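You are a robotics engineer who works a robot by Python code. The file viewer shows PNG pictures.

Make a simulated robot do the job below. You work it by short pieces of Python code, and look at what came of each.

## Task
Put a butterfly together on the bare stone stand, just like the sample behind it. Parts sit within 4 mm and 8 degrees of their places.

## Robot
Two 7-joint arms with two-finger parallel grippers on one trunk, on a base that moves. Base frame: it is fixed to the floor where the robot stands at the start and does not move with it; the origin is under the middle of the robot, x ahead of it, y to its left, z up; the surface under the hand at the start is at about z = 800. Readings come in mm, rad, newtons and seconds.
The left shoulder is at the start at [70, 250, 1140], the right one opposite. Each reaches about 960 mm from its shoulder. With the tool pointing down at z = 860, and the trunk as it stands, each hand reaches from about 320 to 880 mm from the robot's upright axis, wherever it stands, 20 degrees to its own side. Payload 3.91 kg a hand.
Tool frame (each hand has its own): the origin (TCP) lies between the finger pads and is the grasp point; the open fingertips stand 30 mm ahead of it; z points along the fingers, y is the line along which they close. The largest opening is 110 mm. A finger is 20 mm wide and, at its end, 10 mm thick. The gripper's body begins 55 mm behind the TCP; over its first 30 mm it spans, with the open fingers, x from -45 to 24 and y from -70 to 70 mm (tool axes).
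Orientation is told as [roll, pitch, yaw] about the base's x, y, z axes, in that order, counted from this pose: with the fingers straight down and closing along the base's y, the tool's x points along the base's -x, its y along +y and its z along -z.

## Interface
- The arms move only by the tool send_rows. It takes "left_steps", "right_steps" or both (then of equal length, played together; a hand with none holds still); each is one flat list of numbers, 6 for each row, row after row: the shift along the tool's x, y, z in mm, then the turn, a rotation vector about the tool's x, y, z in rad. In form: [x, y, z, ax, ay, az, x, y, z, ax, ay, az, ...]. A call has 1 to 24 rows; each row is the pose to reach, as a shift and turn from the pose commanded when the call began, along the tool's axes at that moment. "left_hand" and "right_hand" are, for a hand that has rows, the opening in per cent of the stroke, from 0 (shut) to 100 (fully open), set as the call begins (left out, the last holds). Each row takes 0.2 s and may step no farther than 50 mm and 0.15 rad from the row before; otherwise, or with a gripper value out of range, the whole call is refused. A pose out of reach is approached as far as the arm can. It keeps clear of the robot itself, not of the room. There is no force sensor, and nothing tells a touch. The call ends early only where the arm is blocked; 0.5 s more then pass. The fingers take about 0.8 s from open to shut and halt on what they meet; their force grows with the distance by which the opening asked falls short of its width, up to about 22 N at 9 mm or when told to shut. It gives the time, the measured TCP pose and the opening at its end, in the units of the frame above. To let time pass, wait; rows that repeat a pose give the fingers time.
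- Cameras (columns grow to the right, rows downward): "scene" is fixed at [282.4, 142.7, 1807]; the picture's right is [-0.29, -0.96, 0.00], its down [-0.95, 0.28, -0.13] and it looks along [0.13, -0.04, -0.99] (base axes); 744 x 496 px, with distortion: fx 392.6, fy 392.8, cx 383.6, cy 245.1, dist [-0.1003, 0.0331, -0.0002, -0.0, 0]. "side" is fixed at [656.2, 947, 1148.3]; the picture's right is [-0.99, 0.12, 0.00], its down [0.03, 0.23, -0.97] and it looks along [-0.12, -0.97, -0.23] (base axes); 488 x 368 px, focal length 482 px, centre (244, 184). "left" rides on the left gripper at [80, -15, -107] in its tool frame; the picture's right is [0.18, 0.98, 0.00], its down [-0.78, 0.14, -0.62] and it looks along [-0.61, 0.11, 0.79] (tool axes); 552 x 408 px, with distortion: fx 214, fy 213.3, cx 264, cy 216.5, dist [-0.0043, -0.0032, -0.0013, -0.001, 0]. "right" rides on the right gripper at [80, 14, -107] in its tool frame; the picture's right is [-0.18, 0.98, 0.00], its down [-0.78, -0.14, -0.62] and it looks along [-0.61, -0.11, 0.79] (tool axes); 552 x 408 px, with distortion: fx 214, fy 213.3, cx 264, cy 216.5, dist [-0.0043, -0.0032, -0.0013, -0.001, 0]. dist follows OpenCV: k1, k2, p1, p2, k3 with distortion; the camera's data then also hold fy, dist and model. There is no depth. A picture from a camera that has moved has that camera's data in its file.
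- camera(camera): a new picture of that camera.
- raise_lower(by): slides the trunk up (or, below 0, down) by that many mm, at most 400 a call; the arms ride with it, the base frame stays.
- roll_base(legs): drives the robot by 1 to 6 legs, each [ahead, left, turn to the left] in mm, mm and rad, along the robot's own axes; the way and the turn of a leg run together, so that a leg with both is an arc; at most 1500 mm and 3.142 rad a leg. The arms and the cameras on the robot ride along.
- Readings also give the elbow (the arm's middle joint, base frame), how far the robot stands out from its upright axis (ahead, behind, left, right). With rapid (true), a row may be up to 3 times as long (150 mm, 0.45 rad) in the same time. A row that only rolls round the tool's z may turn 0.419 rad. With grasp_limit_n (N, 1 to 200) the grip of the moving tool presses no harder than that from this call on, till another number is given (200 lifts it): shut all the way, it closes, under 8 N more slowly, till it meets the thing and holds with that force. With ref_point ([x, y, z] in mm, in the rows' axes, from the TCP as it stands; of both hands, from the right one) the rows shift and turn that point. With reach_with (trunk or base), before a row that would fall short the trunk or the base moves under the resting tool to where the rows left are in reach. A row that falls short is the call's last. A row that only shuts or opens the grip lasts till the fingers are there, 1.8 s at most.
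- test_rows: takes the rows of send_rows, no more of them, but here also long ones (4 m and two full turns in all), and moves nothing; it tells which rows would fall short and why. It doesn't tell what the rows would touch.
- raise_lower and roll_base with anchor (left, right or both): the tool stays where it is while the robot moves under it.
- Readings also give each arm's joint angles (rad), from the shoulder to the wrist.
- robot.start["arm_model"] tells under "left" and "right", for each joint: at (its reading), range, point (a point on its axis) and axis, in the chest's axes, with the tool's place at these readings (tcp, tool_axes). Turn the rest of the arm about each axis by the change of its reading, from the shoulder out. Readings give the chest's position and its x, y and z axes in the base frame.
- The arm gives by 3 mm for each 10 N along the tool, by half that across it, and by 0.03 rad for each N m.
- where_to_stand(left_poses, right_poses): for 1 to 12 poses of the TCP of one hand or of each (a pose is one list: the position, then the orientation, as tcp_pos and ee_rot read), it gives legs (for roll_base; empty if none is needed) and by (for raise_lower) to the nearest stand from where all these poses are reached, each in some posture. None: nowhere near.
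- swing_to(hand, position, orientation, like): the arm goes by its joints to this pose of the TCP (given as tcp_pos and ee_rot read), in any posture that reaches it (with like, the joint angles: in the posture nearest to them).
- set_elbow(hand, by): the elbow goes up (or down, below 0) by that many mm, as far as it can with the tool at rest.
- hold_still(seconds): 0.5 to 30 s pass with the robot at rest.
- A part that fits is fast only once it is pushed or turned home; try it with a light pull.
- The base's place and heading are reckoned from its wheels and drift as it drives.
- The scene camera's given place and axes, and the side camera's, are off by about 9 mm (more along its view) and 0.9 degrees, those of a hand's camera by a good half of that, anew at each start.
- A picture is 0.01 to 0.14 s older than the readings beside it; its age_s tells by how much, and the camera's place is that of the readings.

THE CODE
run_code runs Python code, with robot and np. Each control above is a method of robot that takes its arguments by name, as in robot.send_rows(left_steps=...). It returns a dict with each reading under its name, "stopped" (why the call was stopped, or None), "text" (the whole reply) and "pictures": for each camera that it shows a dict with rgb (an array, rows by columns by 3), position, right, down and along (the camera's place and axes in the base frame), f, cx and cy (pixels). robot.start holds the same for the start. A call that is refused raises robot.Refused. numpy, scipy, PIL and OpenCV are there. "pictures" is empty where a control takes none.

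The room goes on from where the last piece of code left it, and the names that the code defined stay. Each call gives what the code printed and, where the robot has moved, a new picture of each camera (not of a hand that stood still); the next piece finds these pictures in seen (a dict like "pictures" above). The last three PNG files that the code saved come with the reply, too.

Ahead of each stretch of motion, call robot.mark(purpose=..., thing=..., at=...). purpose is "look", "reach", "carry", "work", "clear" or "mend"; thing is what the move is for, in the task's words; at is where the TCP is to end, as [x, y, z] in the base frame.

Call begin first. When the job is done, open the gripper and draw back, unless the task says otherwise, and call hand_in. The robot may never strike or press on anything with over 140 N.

Request:
begin()

```text
The code runs in /workdir/runs/start0.
clock: 0.0
left_tcp_pos: [464.2, 358.1, 1054.0]
left_ee_rot: [-0.001, 0.002, -0.001]
left_gripper_width: 110.0
left_joint angles: [1.192, 1.147, -0.801, 2.105, 1.651, -2.009, 0.915]
left_elbow: [236.8, 607.7, 1085.6]
right_tcp_pos: [574.1, -57.8, 1064.9]
right_ee_rot: [-0.003, 0.002, 0.001]
right_gripper_width: 110.1
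right_joint angles: [1.501, 0.38, -1.171, 1.665, -1.606, 1.948, -1.876]
right_elbow: [446.7, -379.8, 1123.9]
trunk travel left (down, up): [-575.0, 365.0]
robot x, y, heading: [4.0, 1.1, 0.0]
stands out: [624.0, 290.0, 694.0, 458.0]
chest position: [3.5, 1.5, 1140.6]
chest axes: [[1.0, 0.0, -0.0038], [0.0, 1.0, -0.0011], [0.0038, 0.0011, 1.0]]
at 0 s; pictures: scene, right, left, side
```

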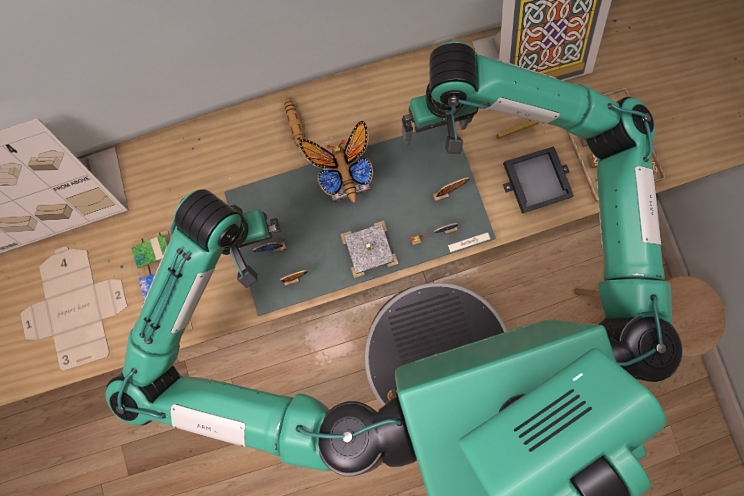

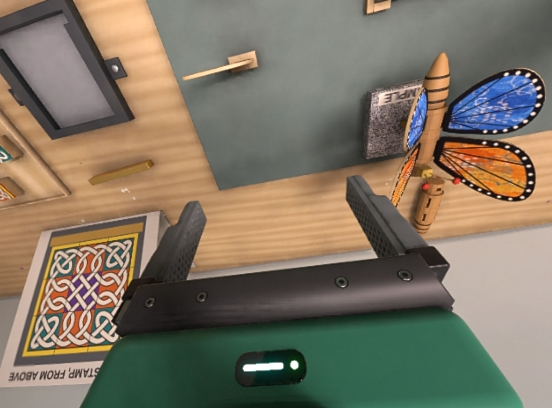

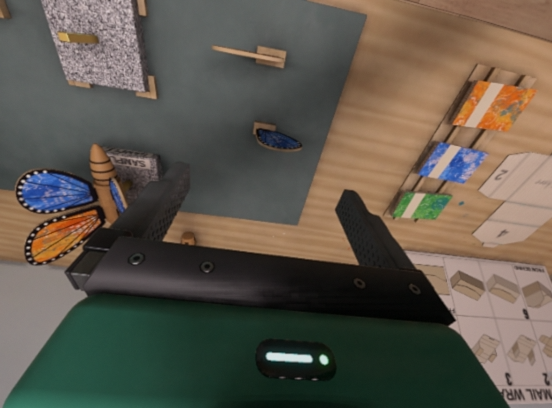

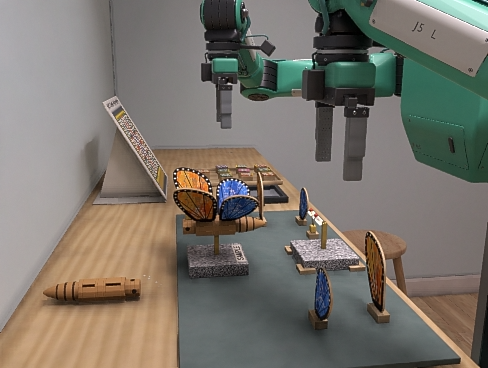

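```python
from PIL import Image
import cv2, os
print(robot.start.keys())
P=robot.start['pictures']
for k,v in P.items():
    print(k,{a:(b if a!='rgb' else b.shape) for a,b in v.items()})
def crop(img,box,s,name):
    im=Image.fromarray(img).crop(box); im=im.resize((int(im.width*s),int(im.height*s)),Image.BICUBIC); im.save(name)
crop(P['scene']['rgb'],(220,80,520,330),4,'a.png')
crop(P['side']['rgb'],(20,140,420,350),3.5,'b.png')
crop(P['right']['rgb'],(330,0,552,250),4,'c.png')
print(robot.start['arm_model'])
```

```text
dict_keys(['stopped', 'text', 'clock', 'left_tcp_pos', 'left_ee_rot', 'left_gripper_width', 'left_joint angles', 'left_elbow', 'right_tcp_pos', 'right_ee_rot', 'right_gripper_width', 'right_joint angles', 'right_elbow', 'trunk travel left (down, up)', 'robot x, y, heading', 'stands out', 'chest position', 'chest axes', 'pictures', 'arm_model'])
scene {'position': array([ 282.4,  142.7, 1807. ]), 'right': array([-0.287 , -0.9579,  0.    ]), 'down': array([-0.9492,  0.2844, -0.1344]), 'along': array([ 0.1287, -0.0386, -0.9909]), 'f': 392.6, 'cx': 383.6, 'cy': 245.1, 'fy': 392.8, 'dist': array([-0.1003,  0.0331, -0.0002, -0.    ,  0.    ]), 'model': 'radial', 'age_s': 0.054, 'rgb': (496, 744, 3)}
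right {'position': array([ 493.5,  -44.5, 1173.1]), 'right': array([ 0.1796,  0.9837, -0.0026]), 'down': array([ 0.7762, -0.14  ,  0.6147]), 'along': array([ 0.6043, -0.1125, -0.7887]), 'f': 214.0, 'cx': 264.0, 'cy': 216.5, 'fy': 213.3, 'dist': array([-0.0043, -0.0032, -0.0013, -0.001 ,  0.    ]), 'model': 'radial', 'age_s': 0.042, 'rgb': (408, 552, 3)}
left {'position': array([ 384.8,  343.4, 1159.5]), 'right': array([-1.789e-01,  9.839e-01, -7.000e-04]), 'down': array([0.7754, 0.1415, 0.6154]), 'along': array([ 0.6055,  0.1096, -0.7882]), 'f': 214.0, 'cx': 264.0, 'cy': 216.5, 'fy': 213.3, 'dist': array([-0.0043, -0.0032, -0.0013, -0.001 ,  0.    ]), 'model': 'radial', 'age_s': 0.055, 'rgb': (408, 552, 3)}
side {'position': array([ 656.2,  947. , 1148.3]), 'right': array([-0.9922,  0.1249,  0.    ]), 'down': array([ 0.0285,  0.2261, -0.9737]), 'along': array([-0.1216, -0.9661, -0.2279]), 'f': 481.8, 'cx': 244.0, 'cy': 184.0, 'age_s': 0.05, 'rgb': (368, 488, 3)}
{'left': {'at': [1.19276, 1.14703, -0.80111, 2.10434, 1.65178, -2.00957, 0.91543], 'range': [[-1.15192, 2.96706], [-0.40143, 2.56563], [-2.56563, 2.56563], [0.03491, 2.51327], [-2.86234, 2.86234], [-2.00713, 2.00713], [-3.00197, 3.00197]], 'point': [[65.7, 173.1, 0.8], [65.7, 248.7, 0.9], [111.6, 358.1, -17.0], [236.0, 607.5, -50.7], [316.4, 535.1, 1.5], [454.5, 354.4, 109.0], [454.9, 354.4, 54.0]], 'axis': [[0.0, -1.0, -0.0011], [0.3656, -0.0011, 0.9308], [-0.3827, -0.9117, 0.1493], [0.328, -0.2851, -0.9006], [-0.549, 0.7184, -0.4273], [-0.7928, -0.6094, -0.006], [-0.0065, -0.0014, 1.0]], 'slides': [False, False, False, False, False, False, False], 'tcp': [455.7, 354.6, -81.0], 'tool_axes': [[-1.0, 0.0001, -0.0065], [0.0, 1.0, 0.0014], [0.0065, 0.0014, -1.0]]}, 'right': {'at': [1.50133, 0.38013, -1.17077, 1.66539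, -1.60553, 1.94796, -1.8764], 'range': [[-1.15192, 2.96706], [-0.40143, 2.56563], [-2.56563, 2.56563], [0.03491, 2.51327], [-2.86234, 2.86234], [-2.00713, 2.00713], [-3.00197, 3.00197]], 'point': [[65.7, -175.7, 0.4], [65.7, -251.3, 0.3], [176.9, -295.8, -7.1], [443.6, -382.6, -16.9], [495.6, -283.5, 26.5], [565.4, -60.5, 119.9], [565.8, -60.5, 64.9]], 'axis': [[0.0, -1.0, -0.0011], [-0.0656, 0.0011, -0.9978], [0.9266, -0.371, -0.0614], [-0.0837, -0.3627, 0.9281], [0.2775, 0.8861, 0.3713], [-0.9536, 0.3011, -0.0059], [0.0066, 0.0013, -1.0]], 'slides': [False, False, False, False, False, False, False], 'tcp': [566.7, -60.3, -70.1], 'tool_axes': [[-1.0, 0.0003, -0.0066], [0.0003, 1.0, 0.0013], [0.0066, 0.0013, -1.0]]}}
at 0 s; pictures: a.png, b.png, c.png
```

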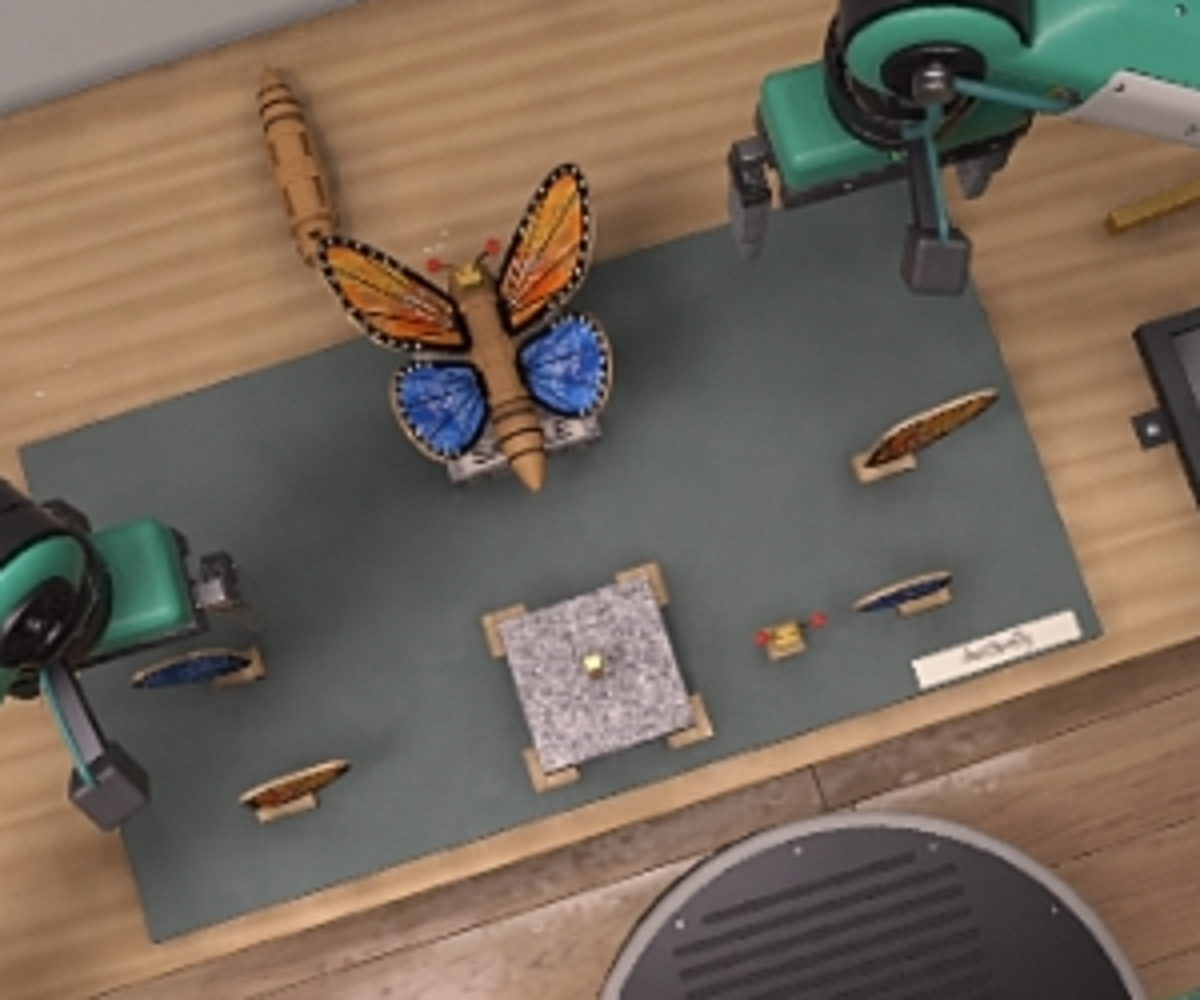

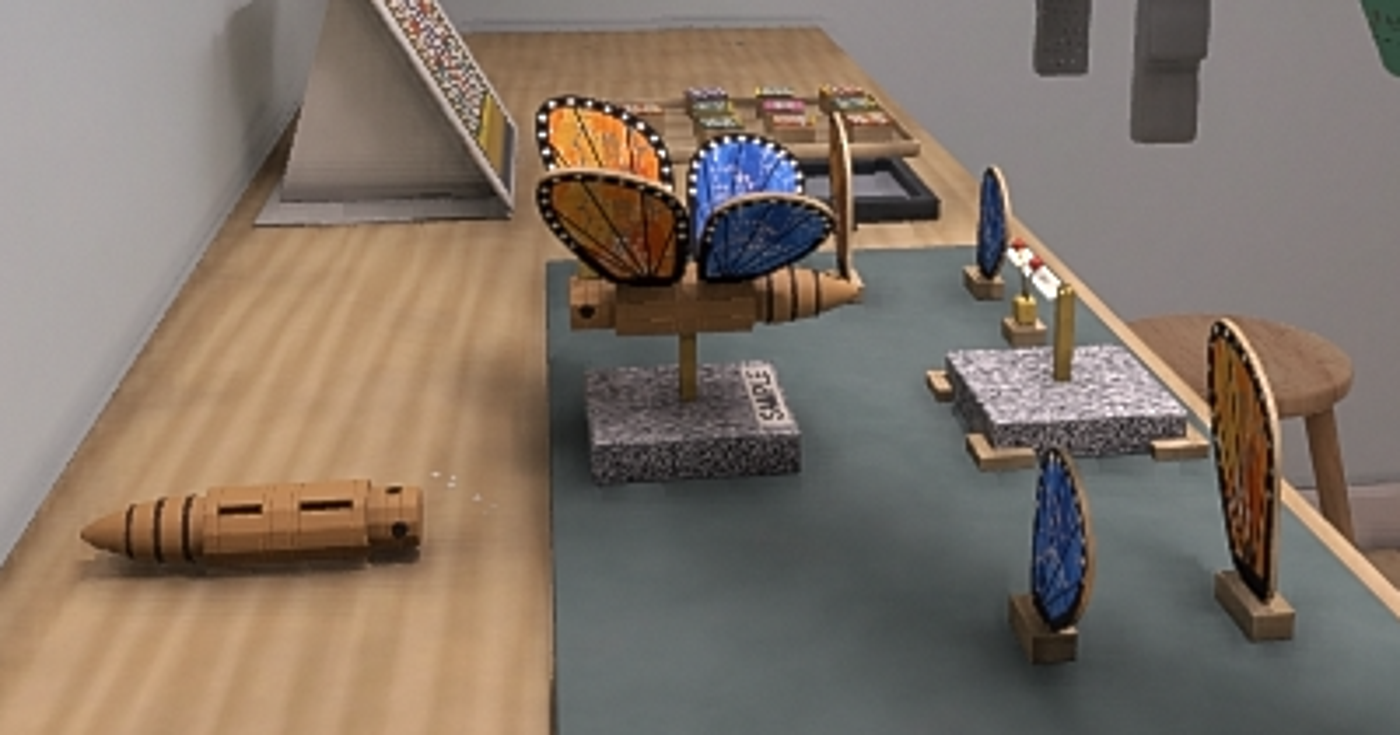

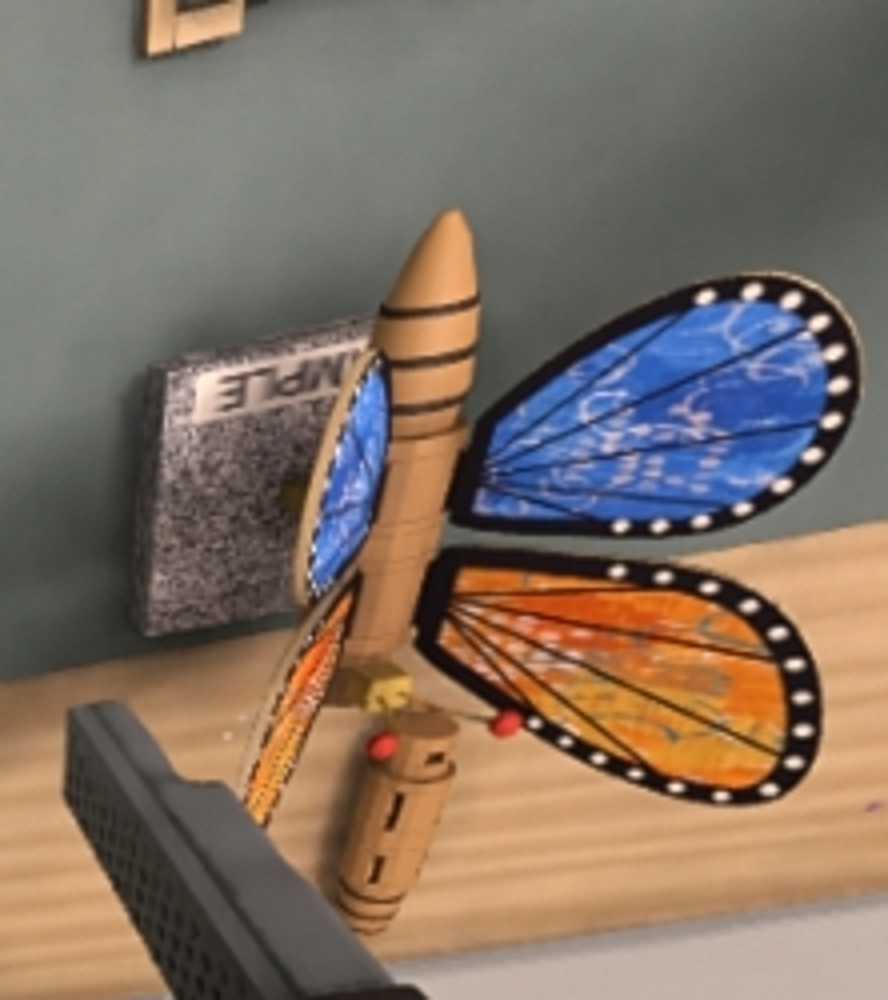

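```python
from scipy.spatial.transform import Rotation as Rot
import pickle
def undist(c,uv):
    uv=np.atleast_2d(np.array(uv,float))
    K=np.array([[c['f'],0,c['cx']],[0,c.get('fy',c['f']),c['cy']],[0,0,1]])
    d=np.array(c.get('dist',np.zeros(5)),float)
    return cv2.undistortPointsIter(uv.reshape(-1,1,2),K,d,None,None,(cv2.TERM_CRITERIA_COUNT|cv2.TERM_CRITERIA_EPS,100,1e-10)).reshape(-1,2)
def camR(c):
    M=np.array([c['right'],c['down'],c['along']],float).T
    U,S,Vt=np.linalg.svd(M); return U@Vt
def ray(c,uv):
    n=undist(c,uv); d=np.c_[n,np.ones(len(n))]@camR(c).T
    return d/np.linalg.norm(d,axis=1,keepdims=True)
def onz(c,uv,z):
    d=ray(c,uv); p=np.array(c['position']); return p+d*((z-p[2])/d[:,2:3])
def proj(c,X):
    X=np.atleast_2d(np.array(X,float)); Y=(X-np.array(c['position']))@camR(c)
    x=Y[:,0]/Y[:,2]; y=Y[:,1]/Y[:,2]
    k1,k2,p1,p2,k3=c.get('dist',np.zeros(5))
    r2=x*x+y*y; s=1+k1*r2+k2*r2*r2+k3*r2**3
    xd=x*s+2*p1*x*y+p2*(r2+2*x*x); yd=y*s+p1*(r2+2*y*y)+2*p2*x*y
    return np.c_[c['f']*xd+c['cx'],c.get('fy',c['f'])*yd+c['cy']]
def tri(obs):
    A=np.zeros((3,3));b=np.zeros(3)
    for c,uv in obs:
        d=ray(c,uv)[0];M=np.eye(3)-np.outer(d,d);A+=M;b+=M@np.array(c['position'])
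    X=np.linalg.solve(A,b)
    return X,[np.round(proj(c,X)[0]-uv,1) for c,uv in obs]
from PIL import ImageDraw
def zoom(c,box,s,name,pts=None,grid=10,gamma=1.0,lines=None):
    img=c['rgb'] if isinstance(c,dict) else c
    img=(255*(img/255.)**gamma).astype(np.uint8)
    im=Image.fromarray(img).crop(box); im=im.resize((int(im.width*s),int(im.height*s)),Image.BICUBIC)
    d=ImageDraw.Draw(im)
    T=lambda u,v:((u-box[0]+.5)*s,(v-box[1]+.5)*s)
    if grid:
        for u in range((box[0]//grid+1)*grid,box[2],grid):
            x,_=T(u,0); d.line([x,0,x,8],fill=(255,255,0)); d.text((x+2,8),str(u),fill=(255,255,0))
            for v in range((box[1]//grid+1)*grid,box[3],grid):
                x,y=T(u,v); d.point([(x,y),(x+1,y),(x,y+1),(x+1,y+1)],fill=(0,255,255))
        for v in range((box[1]//grid+1)*grid,box[3],grid):
            _,y=T(0,v); d.line([0,y,8,y],fill=(255,255,0)); d.text((10,y-5),str(v),fill=(255,255,0))
    if pts is not None:
        for u,v in pts:
            x,y=T(u,v); d.ellipse([x-2,y-2,x+2,y+2],outline=(0,255,0))
    if lines is not None:
        for L in lines:
            d.line([T(u,v) for u,v in L],fill=(0,255,0))
    if name: im.save(name)
    return im
zoom(P['side'],(30,250,160,320),10,'a.png',gamma=.8)
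zoom(P['side'],(160,155,280,290),9,'b.png',gamma=.8)
zoom(P['side'],(270,175,410,340),7,'c.png',gamma=.8)
```

```text
at 0 s; pictures: a.png, b.png, c.png
```

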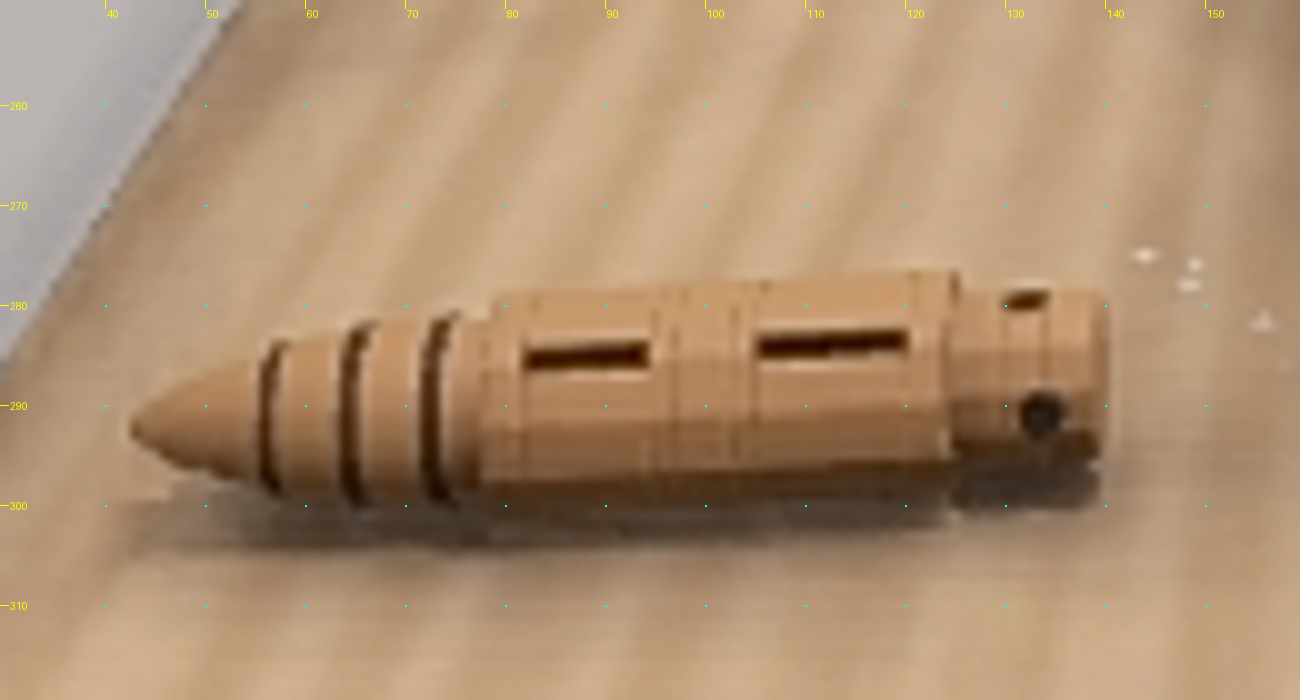

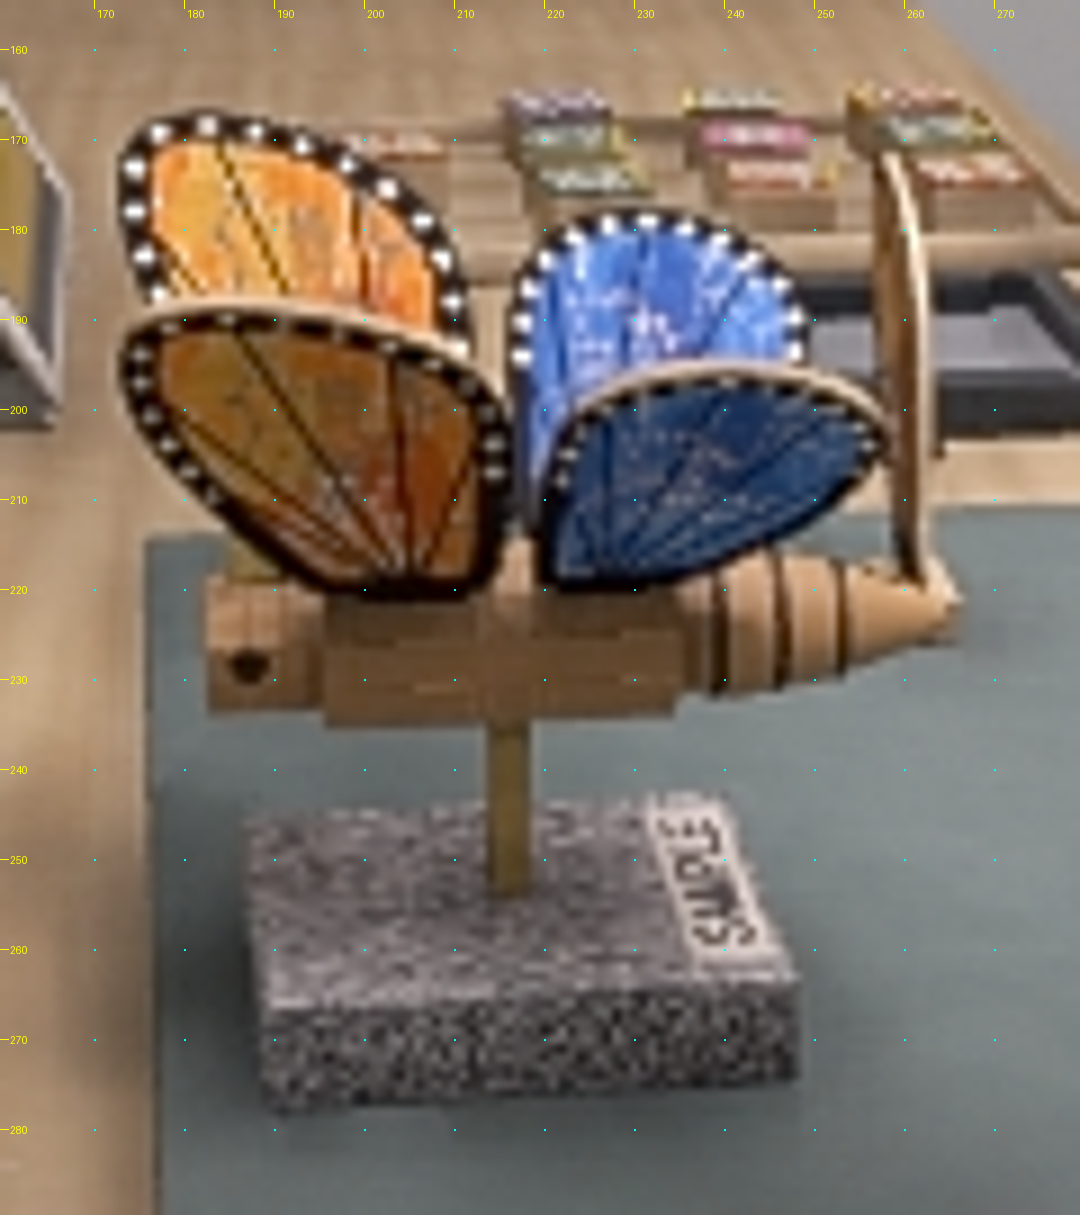

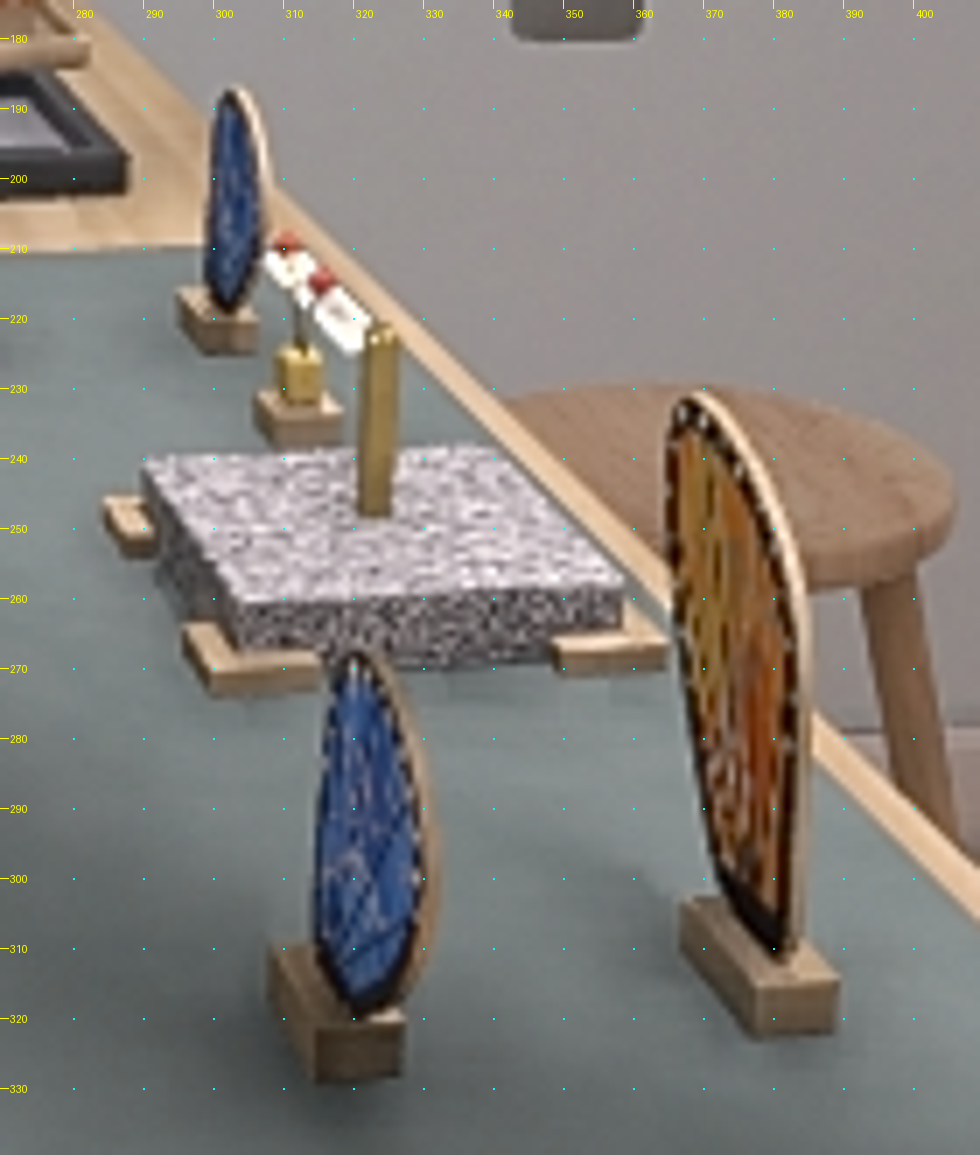

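```python
zoom(P['left'],(0,0,320,280),4,'a.png',gamma=.7,grid=20)
zoom(P['scene'],(275,90,385,210),10,'b.png',gamma=.8)
zoom(P['scene'],(330,165,500,290),8,'c.png',gamma=.8)
```

```text
at 0 s; pictures: a.png, b.png, c.png
```

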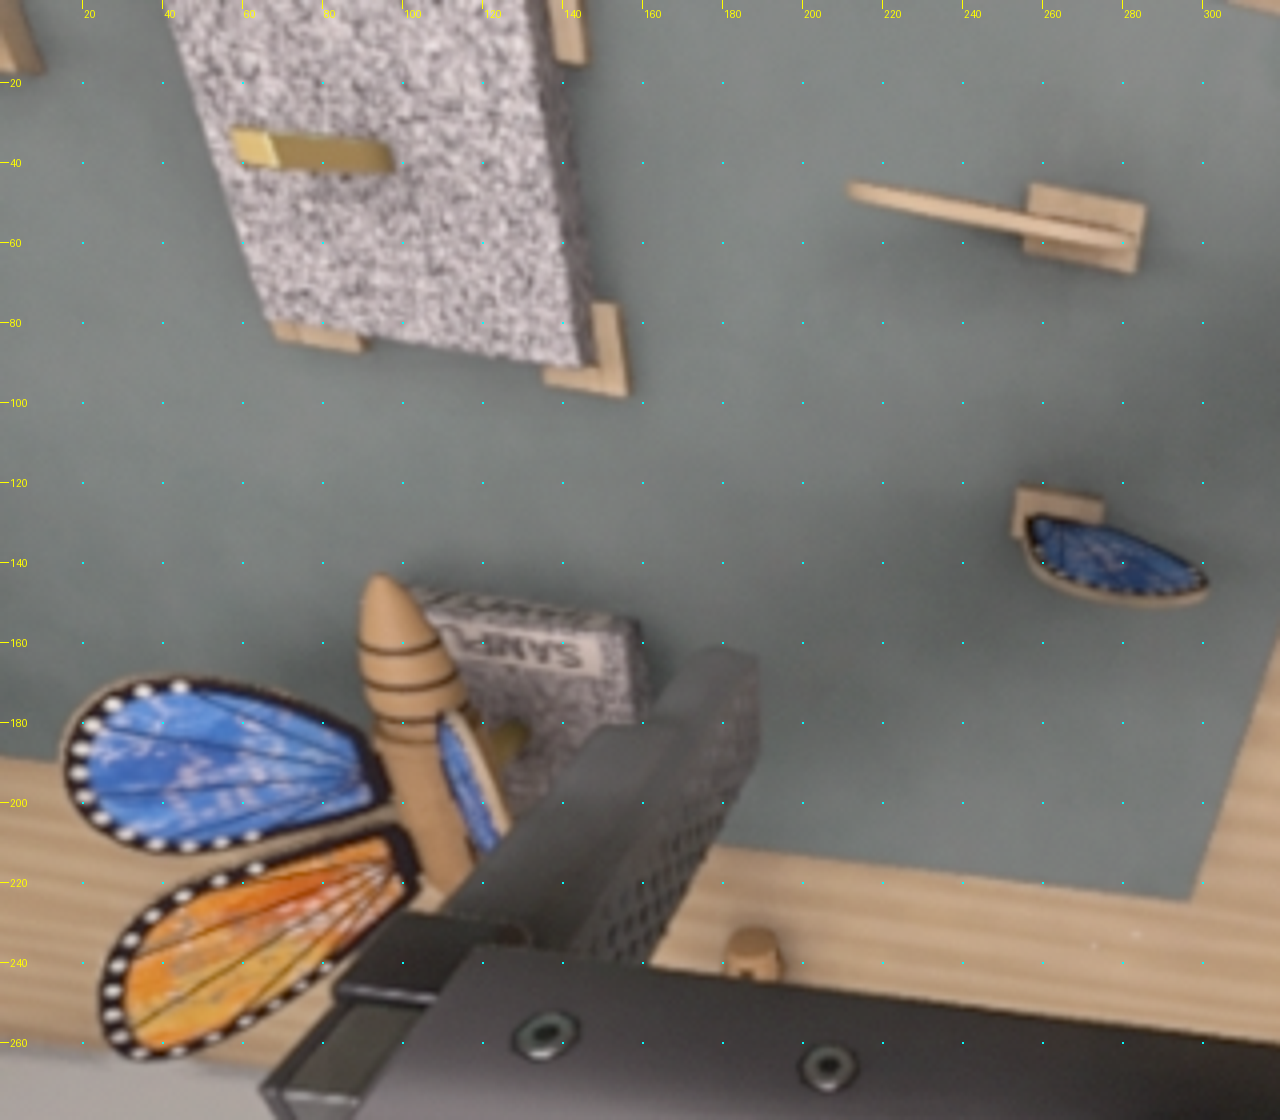

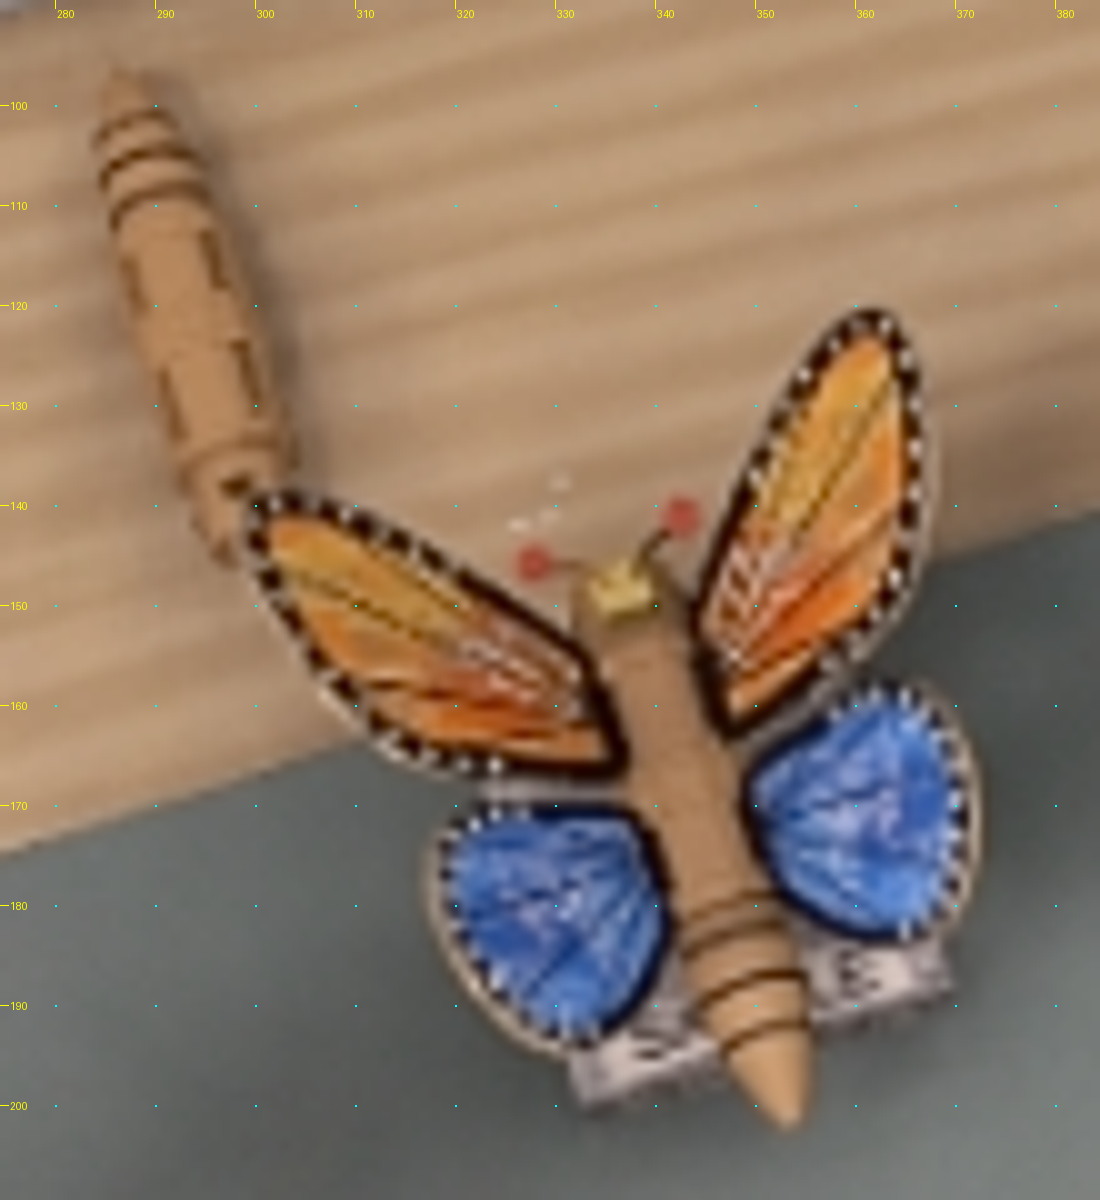

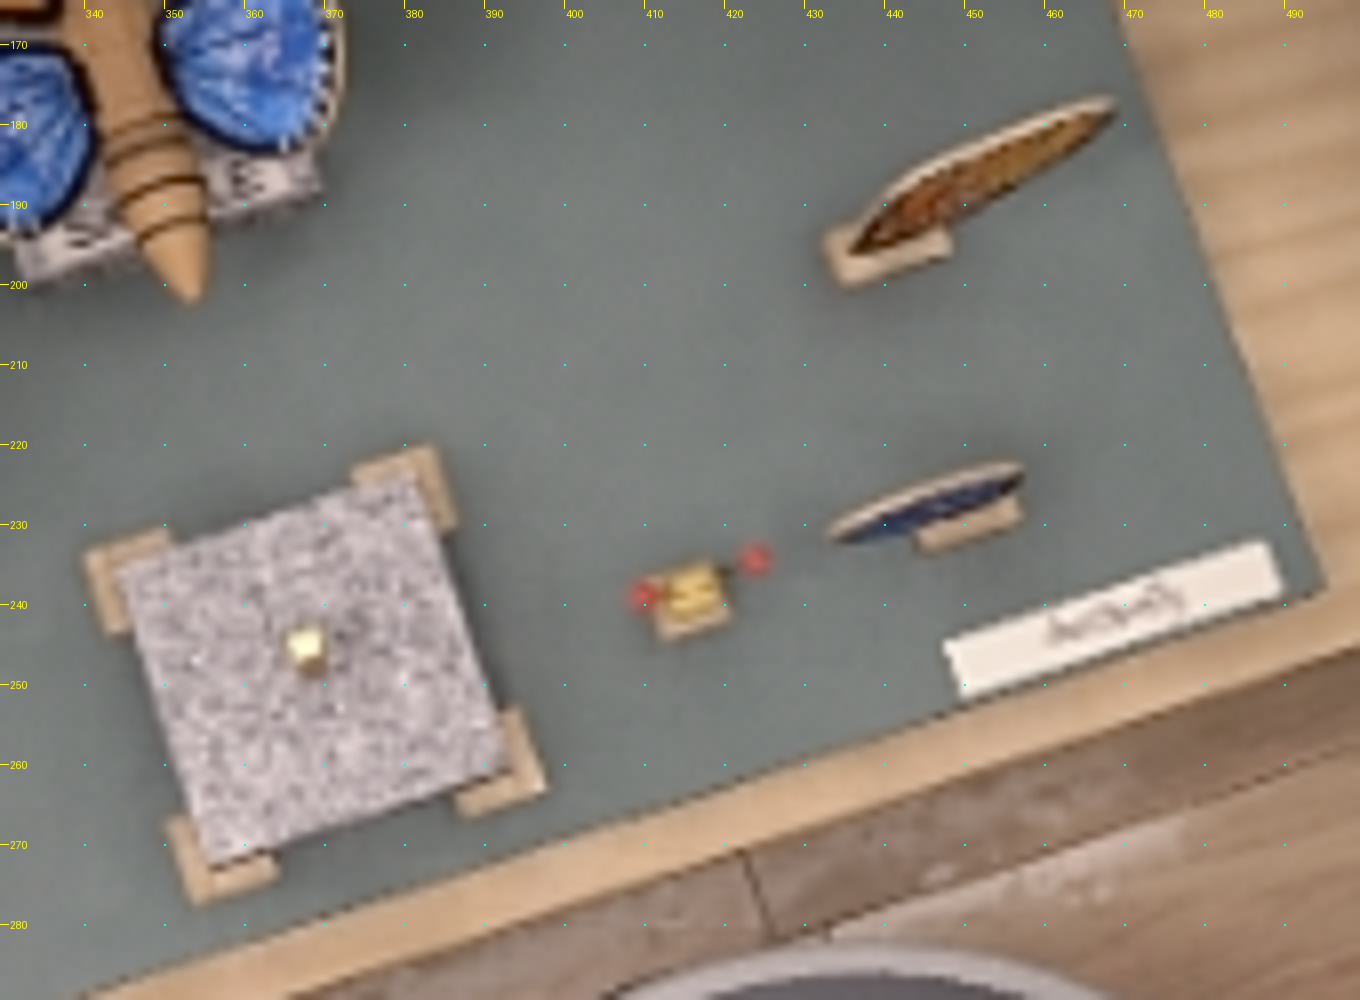

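```python
def mosaic(items,name,r=12,s=10,cols=5,gamma=.8):
    n=len(items); rows=(n+cols-1)//cols; W=2*r*s
    M=Image.new('RGB',(cols*W,rows*W))
    for i,(c,uv,lab) in enumerate(items):
        u,v=int(round(uv[0])),int(round(uv[1]))
        im=zoom(c,(u-r,v-r,u+r,v+r),s,None,pts=[uv],grid=5 if r<=15 else 10,gamma=gamma)
        ImageDraw.Draw(im).text((W//3,W-14),lab,fill=(255,0,255))
        M.paste(im,((i%cols)*W,(i//cols)*W))
    M.save(name)
S,D,L0,R0=P['scene'],P['side'],P['left'],P['right']
mosaic([(S,(225,191),'S matFL'),(S,(258.5,315),'S matNL'),(S,(495.5,238.5),'S matNR'),(L0,(297.5,224.5),'L matFL'),(L0,(366,14),'L matNL'),
(R0,(219.5,190),'R matFR'),(D,(175.5,214.5),'D matFR'),(D,(460,362),'D matNL'),(R0,(242,61),'R holder'),(R0,(378,8),'R stand'),(S,(290,281),'S'),(S,(279,248),'S'),(R0,(442,55),'tail'),(R0,(427,186),'ant'),(R0,(456,180),'ant')],'a.png',r=14,s=10)
zoom(R0,(170,0,410,200),5,'b.png',gamma=.8)
zoom(S,(240,225,320,320),10,'c.png',gamma=.8)
```

```text
at 0 s; pictures: a.png, b.png, c.png
```

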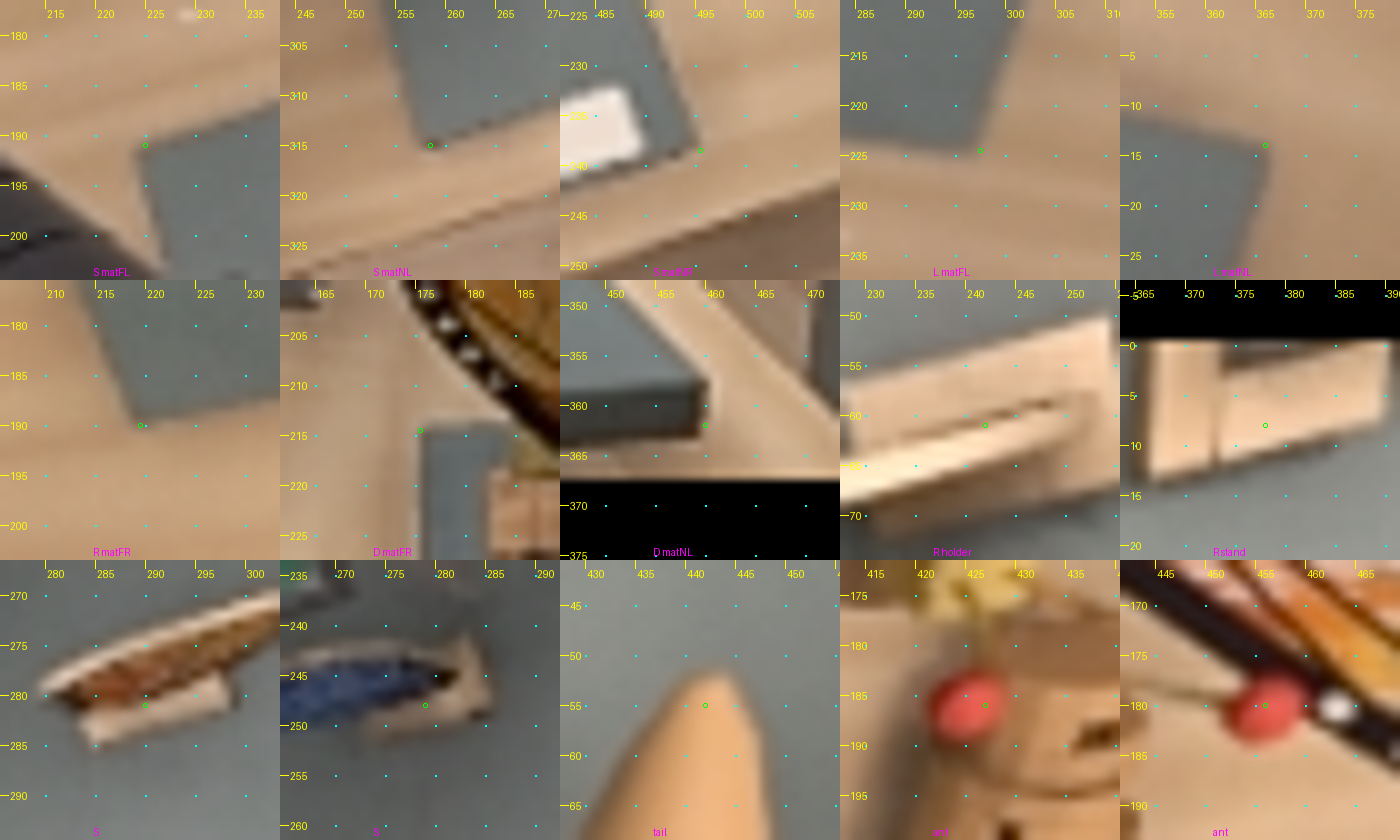

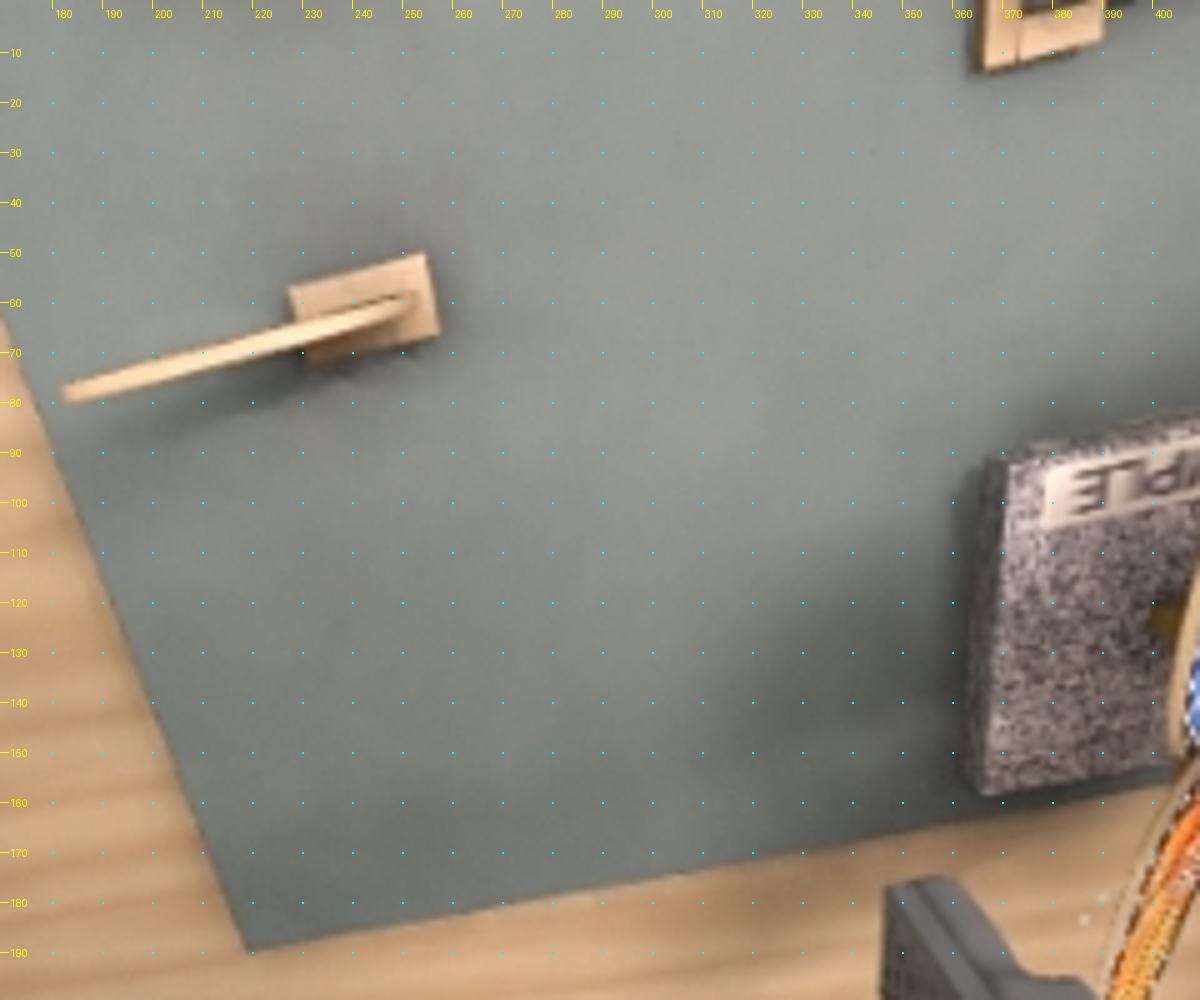

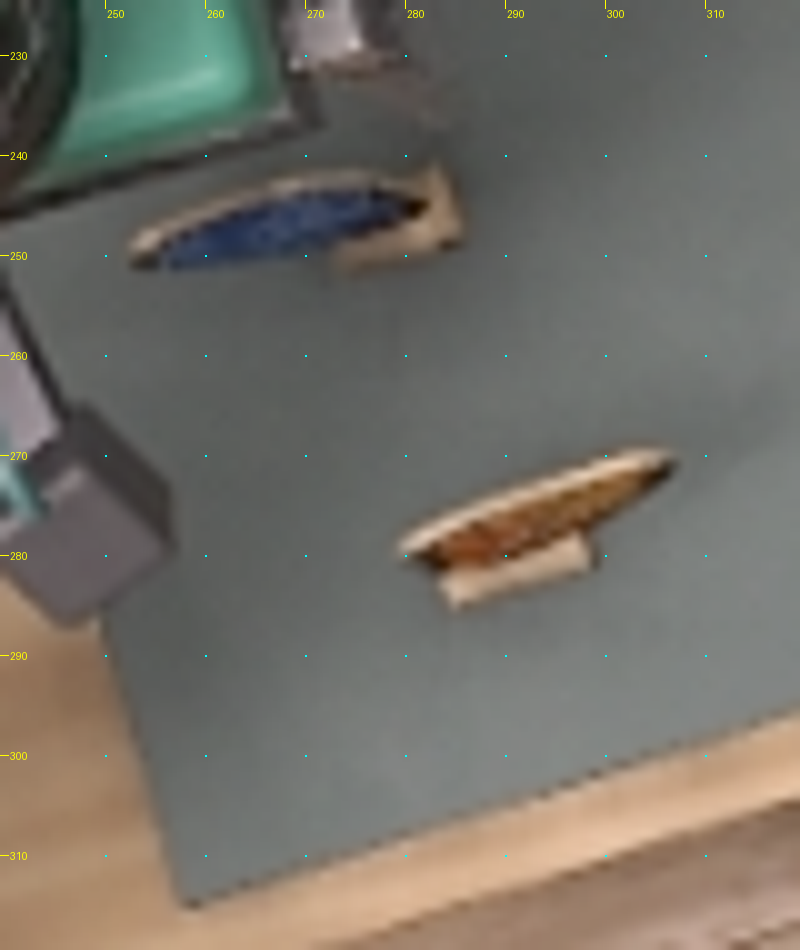

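```python
from scipy.optimize import least_squares
V={'S':('scene',S),'D':('side',D),'L0':('left',L0),'R0':('right',R0)}
OBS={
'matFL':{'S':(224,191.4),'L0':(297.2,224.7)},
'matNL':{'S':(257.7,315.6),'L0':(366.5,14.5),'D':(460.4,357.6)},
'matFR':{'R0':(218.8,190),'D':(175.5,214.3)},
'brFR':{'S':(383.8,220),'R0':(366.3,13.2),'D':(284.3,245.5),'L0':(68.5,84.5)},
'brFL':{'S':(339.5,233.5),'L0':(156.5,98.5),'D':(299.5,270.3)},
'brNL':{'S':(353.7,277.5),'D':(365,266.5)},
'stFL':{'S':(344,235.7),'L0':(144,90.5),'D':(303.5,260.3)},
'stFR':{'S':(381,224.3),'L0':(66,79.5),'D':(289.5,239.8)},
'stNL':{'S':(355.3,272.5),'D':(358.7,258)},
'stNR':{'S':(392.7,260.7),'D':(338.5,238.3)},
'post':{'S':(367.6,245),'L0':(62.5,35.7),'D':(324,221.5)},
'stail':{'S':(353.3,202.5),'R0':(442.5,51.8),'L0':(94,143),'D':(266,221.5)},
'sballR':{'S':(342.6,141.2),'R0':(425.2,186)},
'sballL':{'S':(327.8,145.6),'R0':(455.9,180.4)},
'ballR':{'S':(424,234.3),'D':(310.4,209.3)},
'ballL':{'S':(409.9,238.8),'D':(315.3,214.6)},
'hOL_NL':{'L0':(285.7,50.6),'S':(285,285),'D':(389.3,315.5)},
'hOL_NR':{'L0':(257,45),'S':(298.8,280.7)},
'hOL_FL':{'L0':(283.4,67.5),'D':(377.5,316)},
'hOL_FR':{'L0':(255.3,62),'D':(366.7,303)},
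'hBL_NR':{'L0':(253.7,121),'S':(285.3,248)},
'hBL_NL':{'L0':(275.3,124),'D':(327,320)},
'hBL_FR':{'L0':(252,133.5),'D':(307.8,309.5),'S':(283.3,241)},
'hOR_NL':{'R0':(254.5,50),'S':(434.8,200.3)},
'hOR_NR':{'R0':(227,57),'S':(448.5,196)},
'hOR_FL':{'R0':(257.5,66.3),'S':(432.2,193.7)},
'ssFR':{'R0':(367.5,158.5),'D':(186.7,245.7)},
'ssNR':{'R0':(370.5,91.5),'D':(239.5,242.5)},
'ssNL':{'L0':(156,154),'D':(248,262.7)},
'speck1':{'S':(330.5,137.8),'R0':(386.5,183.3),'D':(143.9,275)},
}
CAMS=['scene','side','left','right']
COR={k:np.zeros(6) for k in CAMS}; VC={}
def fix(c,k,extra=None,cor=None):
    x=(COR if cor is None else cor)[k].copy()
    if extra is not None: x=x+extra
    R=camR(c); R2=R@Rot.from_rotvec(x[3:]).as_matrix()
    d=dict(c); d['position']=np.array(c['position'])+R@x[:3]; d['right'],d['down'],d['along']=R2.T
    return d
PT={}
def bundle(verbose=True,sig=0.5,extra_res=None):
    names=list(OBS); hv=[v for v in V if V[v][0] in('left','right')]
    x0=np.r_[np.concatenate([COR[k] for k in CAMS]),np.concatenate([VC.get(v,np.zeros(6)) for v in hv]),np.concatenate([PT[n] if n in PT else tri([(V[v][1],uv) for v,uv in OBS[n].items()])[0] for n in names])]
    byv={v:[(i,OBS[n][v]) for i,n in enumerate(names) if v in OBS[n]] for v in V}
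    def un(x):
        cor={k:x[6*i:6*i+6] for i,k in enumerate(CAMS)}
        vc={v:x[24+6*i:30+6*i] for i,v in enumerate(hv)}
        return cor,vc,x[24+6*len(hv):].reshape(-1,3)
    def f(x):
        cor,vc,X=un(x); r=[]
        for v,l in byv.items():
            if not l: continue
            c=fix(V[v][1],V[v][0],vc.get(v),cor)
            r.append(((proj(c,X[[i for i,_ in l]])-np.array([u for _,u in l]))/sig).ravel())
        for k in CAMS:
            s=np.array([5,5,8,.009,.009,.009])*(1 if k in('scene','side') else .55)
            r.append(cor[k]/s)
        for v in hv: r.append(vc[v]/np.array([.6,.6,.6,.002,.002,.002]))
        if extra_res: r.append(np.array(extra_res(dict(zip(names,X)),cor,vc)))
        return np.concatenate(r)
    s=least_squares(f,x0,loss='soft_l1',f_scale=2.0,x_scale='jac')
    cor,vc,X=un(s.x); COR.update(cor); VC.update(vc); PT.update(dict(zip(names,X)))
    if verbose:
        for k in CAMS: print(k,np.round(cor[k][:3],1),np.round(cor[k][3:],4))
        for n in names: print(n,np.round(PT[n],1),{v:tuple(np.round(proj(cam(v),PT[n])[0]-uv,1).tolist()) for v,uv in OBS[n].items()})
    return s
def cam(v): return fix(V[v][1],V[v][0],VC.get(v))
np.set_printoptions(suppress=True,precision=3,linewidth=160)
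def flat(X,cor,vc):
    r=[]
    for g in (['matFL','matNL','matFR'],['brFR','brFL','brNL'],['stFL','stFR','stNL','stNR','ssFR','ssNR','ssNL'],[n for n in X if n[0]=='h' and n[3]=='_']):
        z=np.array([X[n][2] for n in g]); r+=list((z-z.mean())/.5)
    return r
s=bundle(extra_res=flat)
```

```text
scene [ 1.4 -0.5  1.7] [-0.001 -0.001 -0.001]
side [-1.4  2.7 -0.8] [-0.004 -0.003 -0.008]
left [-0.1  3.2  0.3] [-0.003  0.003  0.   ]
right [-0.6 -2.8 -3. ] [ 0.004  0.001 -0.   ]
matFL [672.  470.2 805.5] {'S': (-0.2, 0.1), 'L0': (-0.2, -0.0)}
matNL [331.2 461.8 805.5] {'S': (-0.2, -0.3), 'L0': (0.1, -0.2), 'D': (-0.2, 0.0)}
matFR [ 686.5 -172.1  805.6] {'R0': (-0.0, -0.2), 'D': (-0.2, -0.1)}
brFR [473.5  85.2 814.7] {'S': (-0.4, -0.1), 'R0': (-0.3, 0.0), 'D': (-0.3, -0.1), 'L0': (0.3, -0.5)}
brFL [470.8 203.1 814.4] {'S': (0.0, 0.4), 'L0': (0.0, 0.1), 'D': (-0.1, -0.2)}
brNL [353.6 199.4 814.4] {'S': (-0.1, -0.0), 'D': (0.0, -0.2)}
stFL [460.9 192.7 827.5] {'S': (0.0, -0.1), 'L0': (-0.1, 0.2), 'D': (0.4, -0.0)}
stFR [464.7  93.6 827.8] {'S': (0.2, -1.2), 'L0': (0.2, -0.4), 'D': (0.0, 0.5)}
stNL [363.1 191.5 827.4] {'S': (-0.1, 0.1), 'D': (-0.1, -0.2)}
stNR [366.7  92.6 827.6] {'S': (0.1, -0.8), 'D': (0.5, 0.1)}
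post [413.  142.1 879.3] {'S': (0.1, 0.2), 'L0': (-0.0, 0.2), 'D': (0.2, 0.0)}
stail [521.9 145.1 883.8] {'S': (0.5, -0.2), 'R0': (0.1, -0.4), 'L0': (0.1, -0.0), 'D': (-1.2, 0.0)}
sballR [655.6 129.8 939.2] {'S': (-0.0, 0.1), 'R0': (-0.0, 0.0)}
sballL [654.7 166.  938.5] {'S': (-0.0, 0.4), 'R0': (-0.0, 0.2)}
ballR [401.9   3.2 861.2] {'S': (-0.0, 0.1), 'D': (-0.1, -0.0)}
ballL [401.1  39.4 860.7] {'S': (-0.0, 0.1), 'D': (-0.1, -0.0)}
hOL_NL [384.1 372.2 817.1] {'L0': (-0.0, 0.1), 'S': (-0.4, 0.2), 'D': (-0.0, -0.5)}
hOL_NR [385.1 335.3 817.4] {'L0': (-0.2, -0.1), 'S': (-0.4, 0.0)}
hOL_FL [401.8 373.6 817.4] {'L0': (0.1, -0.1), 'D': (-0.1, -0.0)}
hOL_FR [402.7 336.  817.5] {'L0': (-0.0, -0.0), 'D': (-0.0, 0.1)}
hBL_NR [475.  345.3 817.5] {'L0': (0.2, 0.0), 'S': (0.3, -0.1)}
hBL_NL [473.7 377.6 817.6] {'L0': (-0.3, 0.2), 'D': (0.3, 0.3)}
hBL_FR [493.2 345.6 817.6] {'L0': (0.3, -0.3), 'D': (-0.5, 0.0), 'S': (0.4, 0.2)}
hOR_NL [484.7 -56.9 817.4] {'R0': (0.0, -0.0), 'S': (-0.0, -0.1)}
hOR_NR [485.4 -94.6 817.4] {'R0': (-0.0, -0.0), 'S': (-0.0, -0.0)}
hOR_FL [502.8 -56.3 817.4] {'R0': (0.1, 0.0), 'S': (0.3, 0.1)}
ssFR [660.4 101.5 827.5] {'R0': (0.0, -0.2), 'D': (-0.2, -0.1)}
ssNR [559.7  95.  827.5] {'R0': (0.0, 0.5), 'D': (0.8, -0.0)}
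ssNL [555.  196.5 827.5] {'L0': (-0.5, 2.5), 'D': (1.8, 0.6)}
speck1 [735.2 157.  797.5] {'S': (-0.0, 0.2), 'R0': (-0.0, -0.2), 'D': (-0.3, -0.1)}
at 0 s; pictures: none, as the robot has not moved
```

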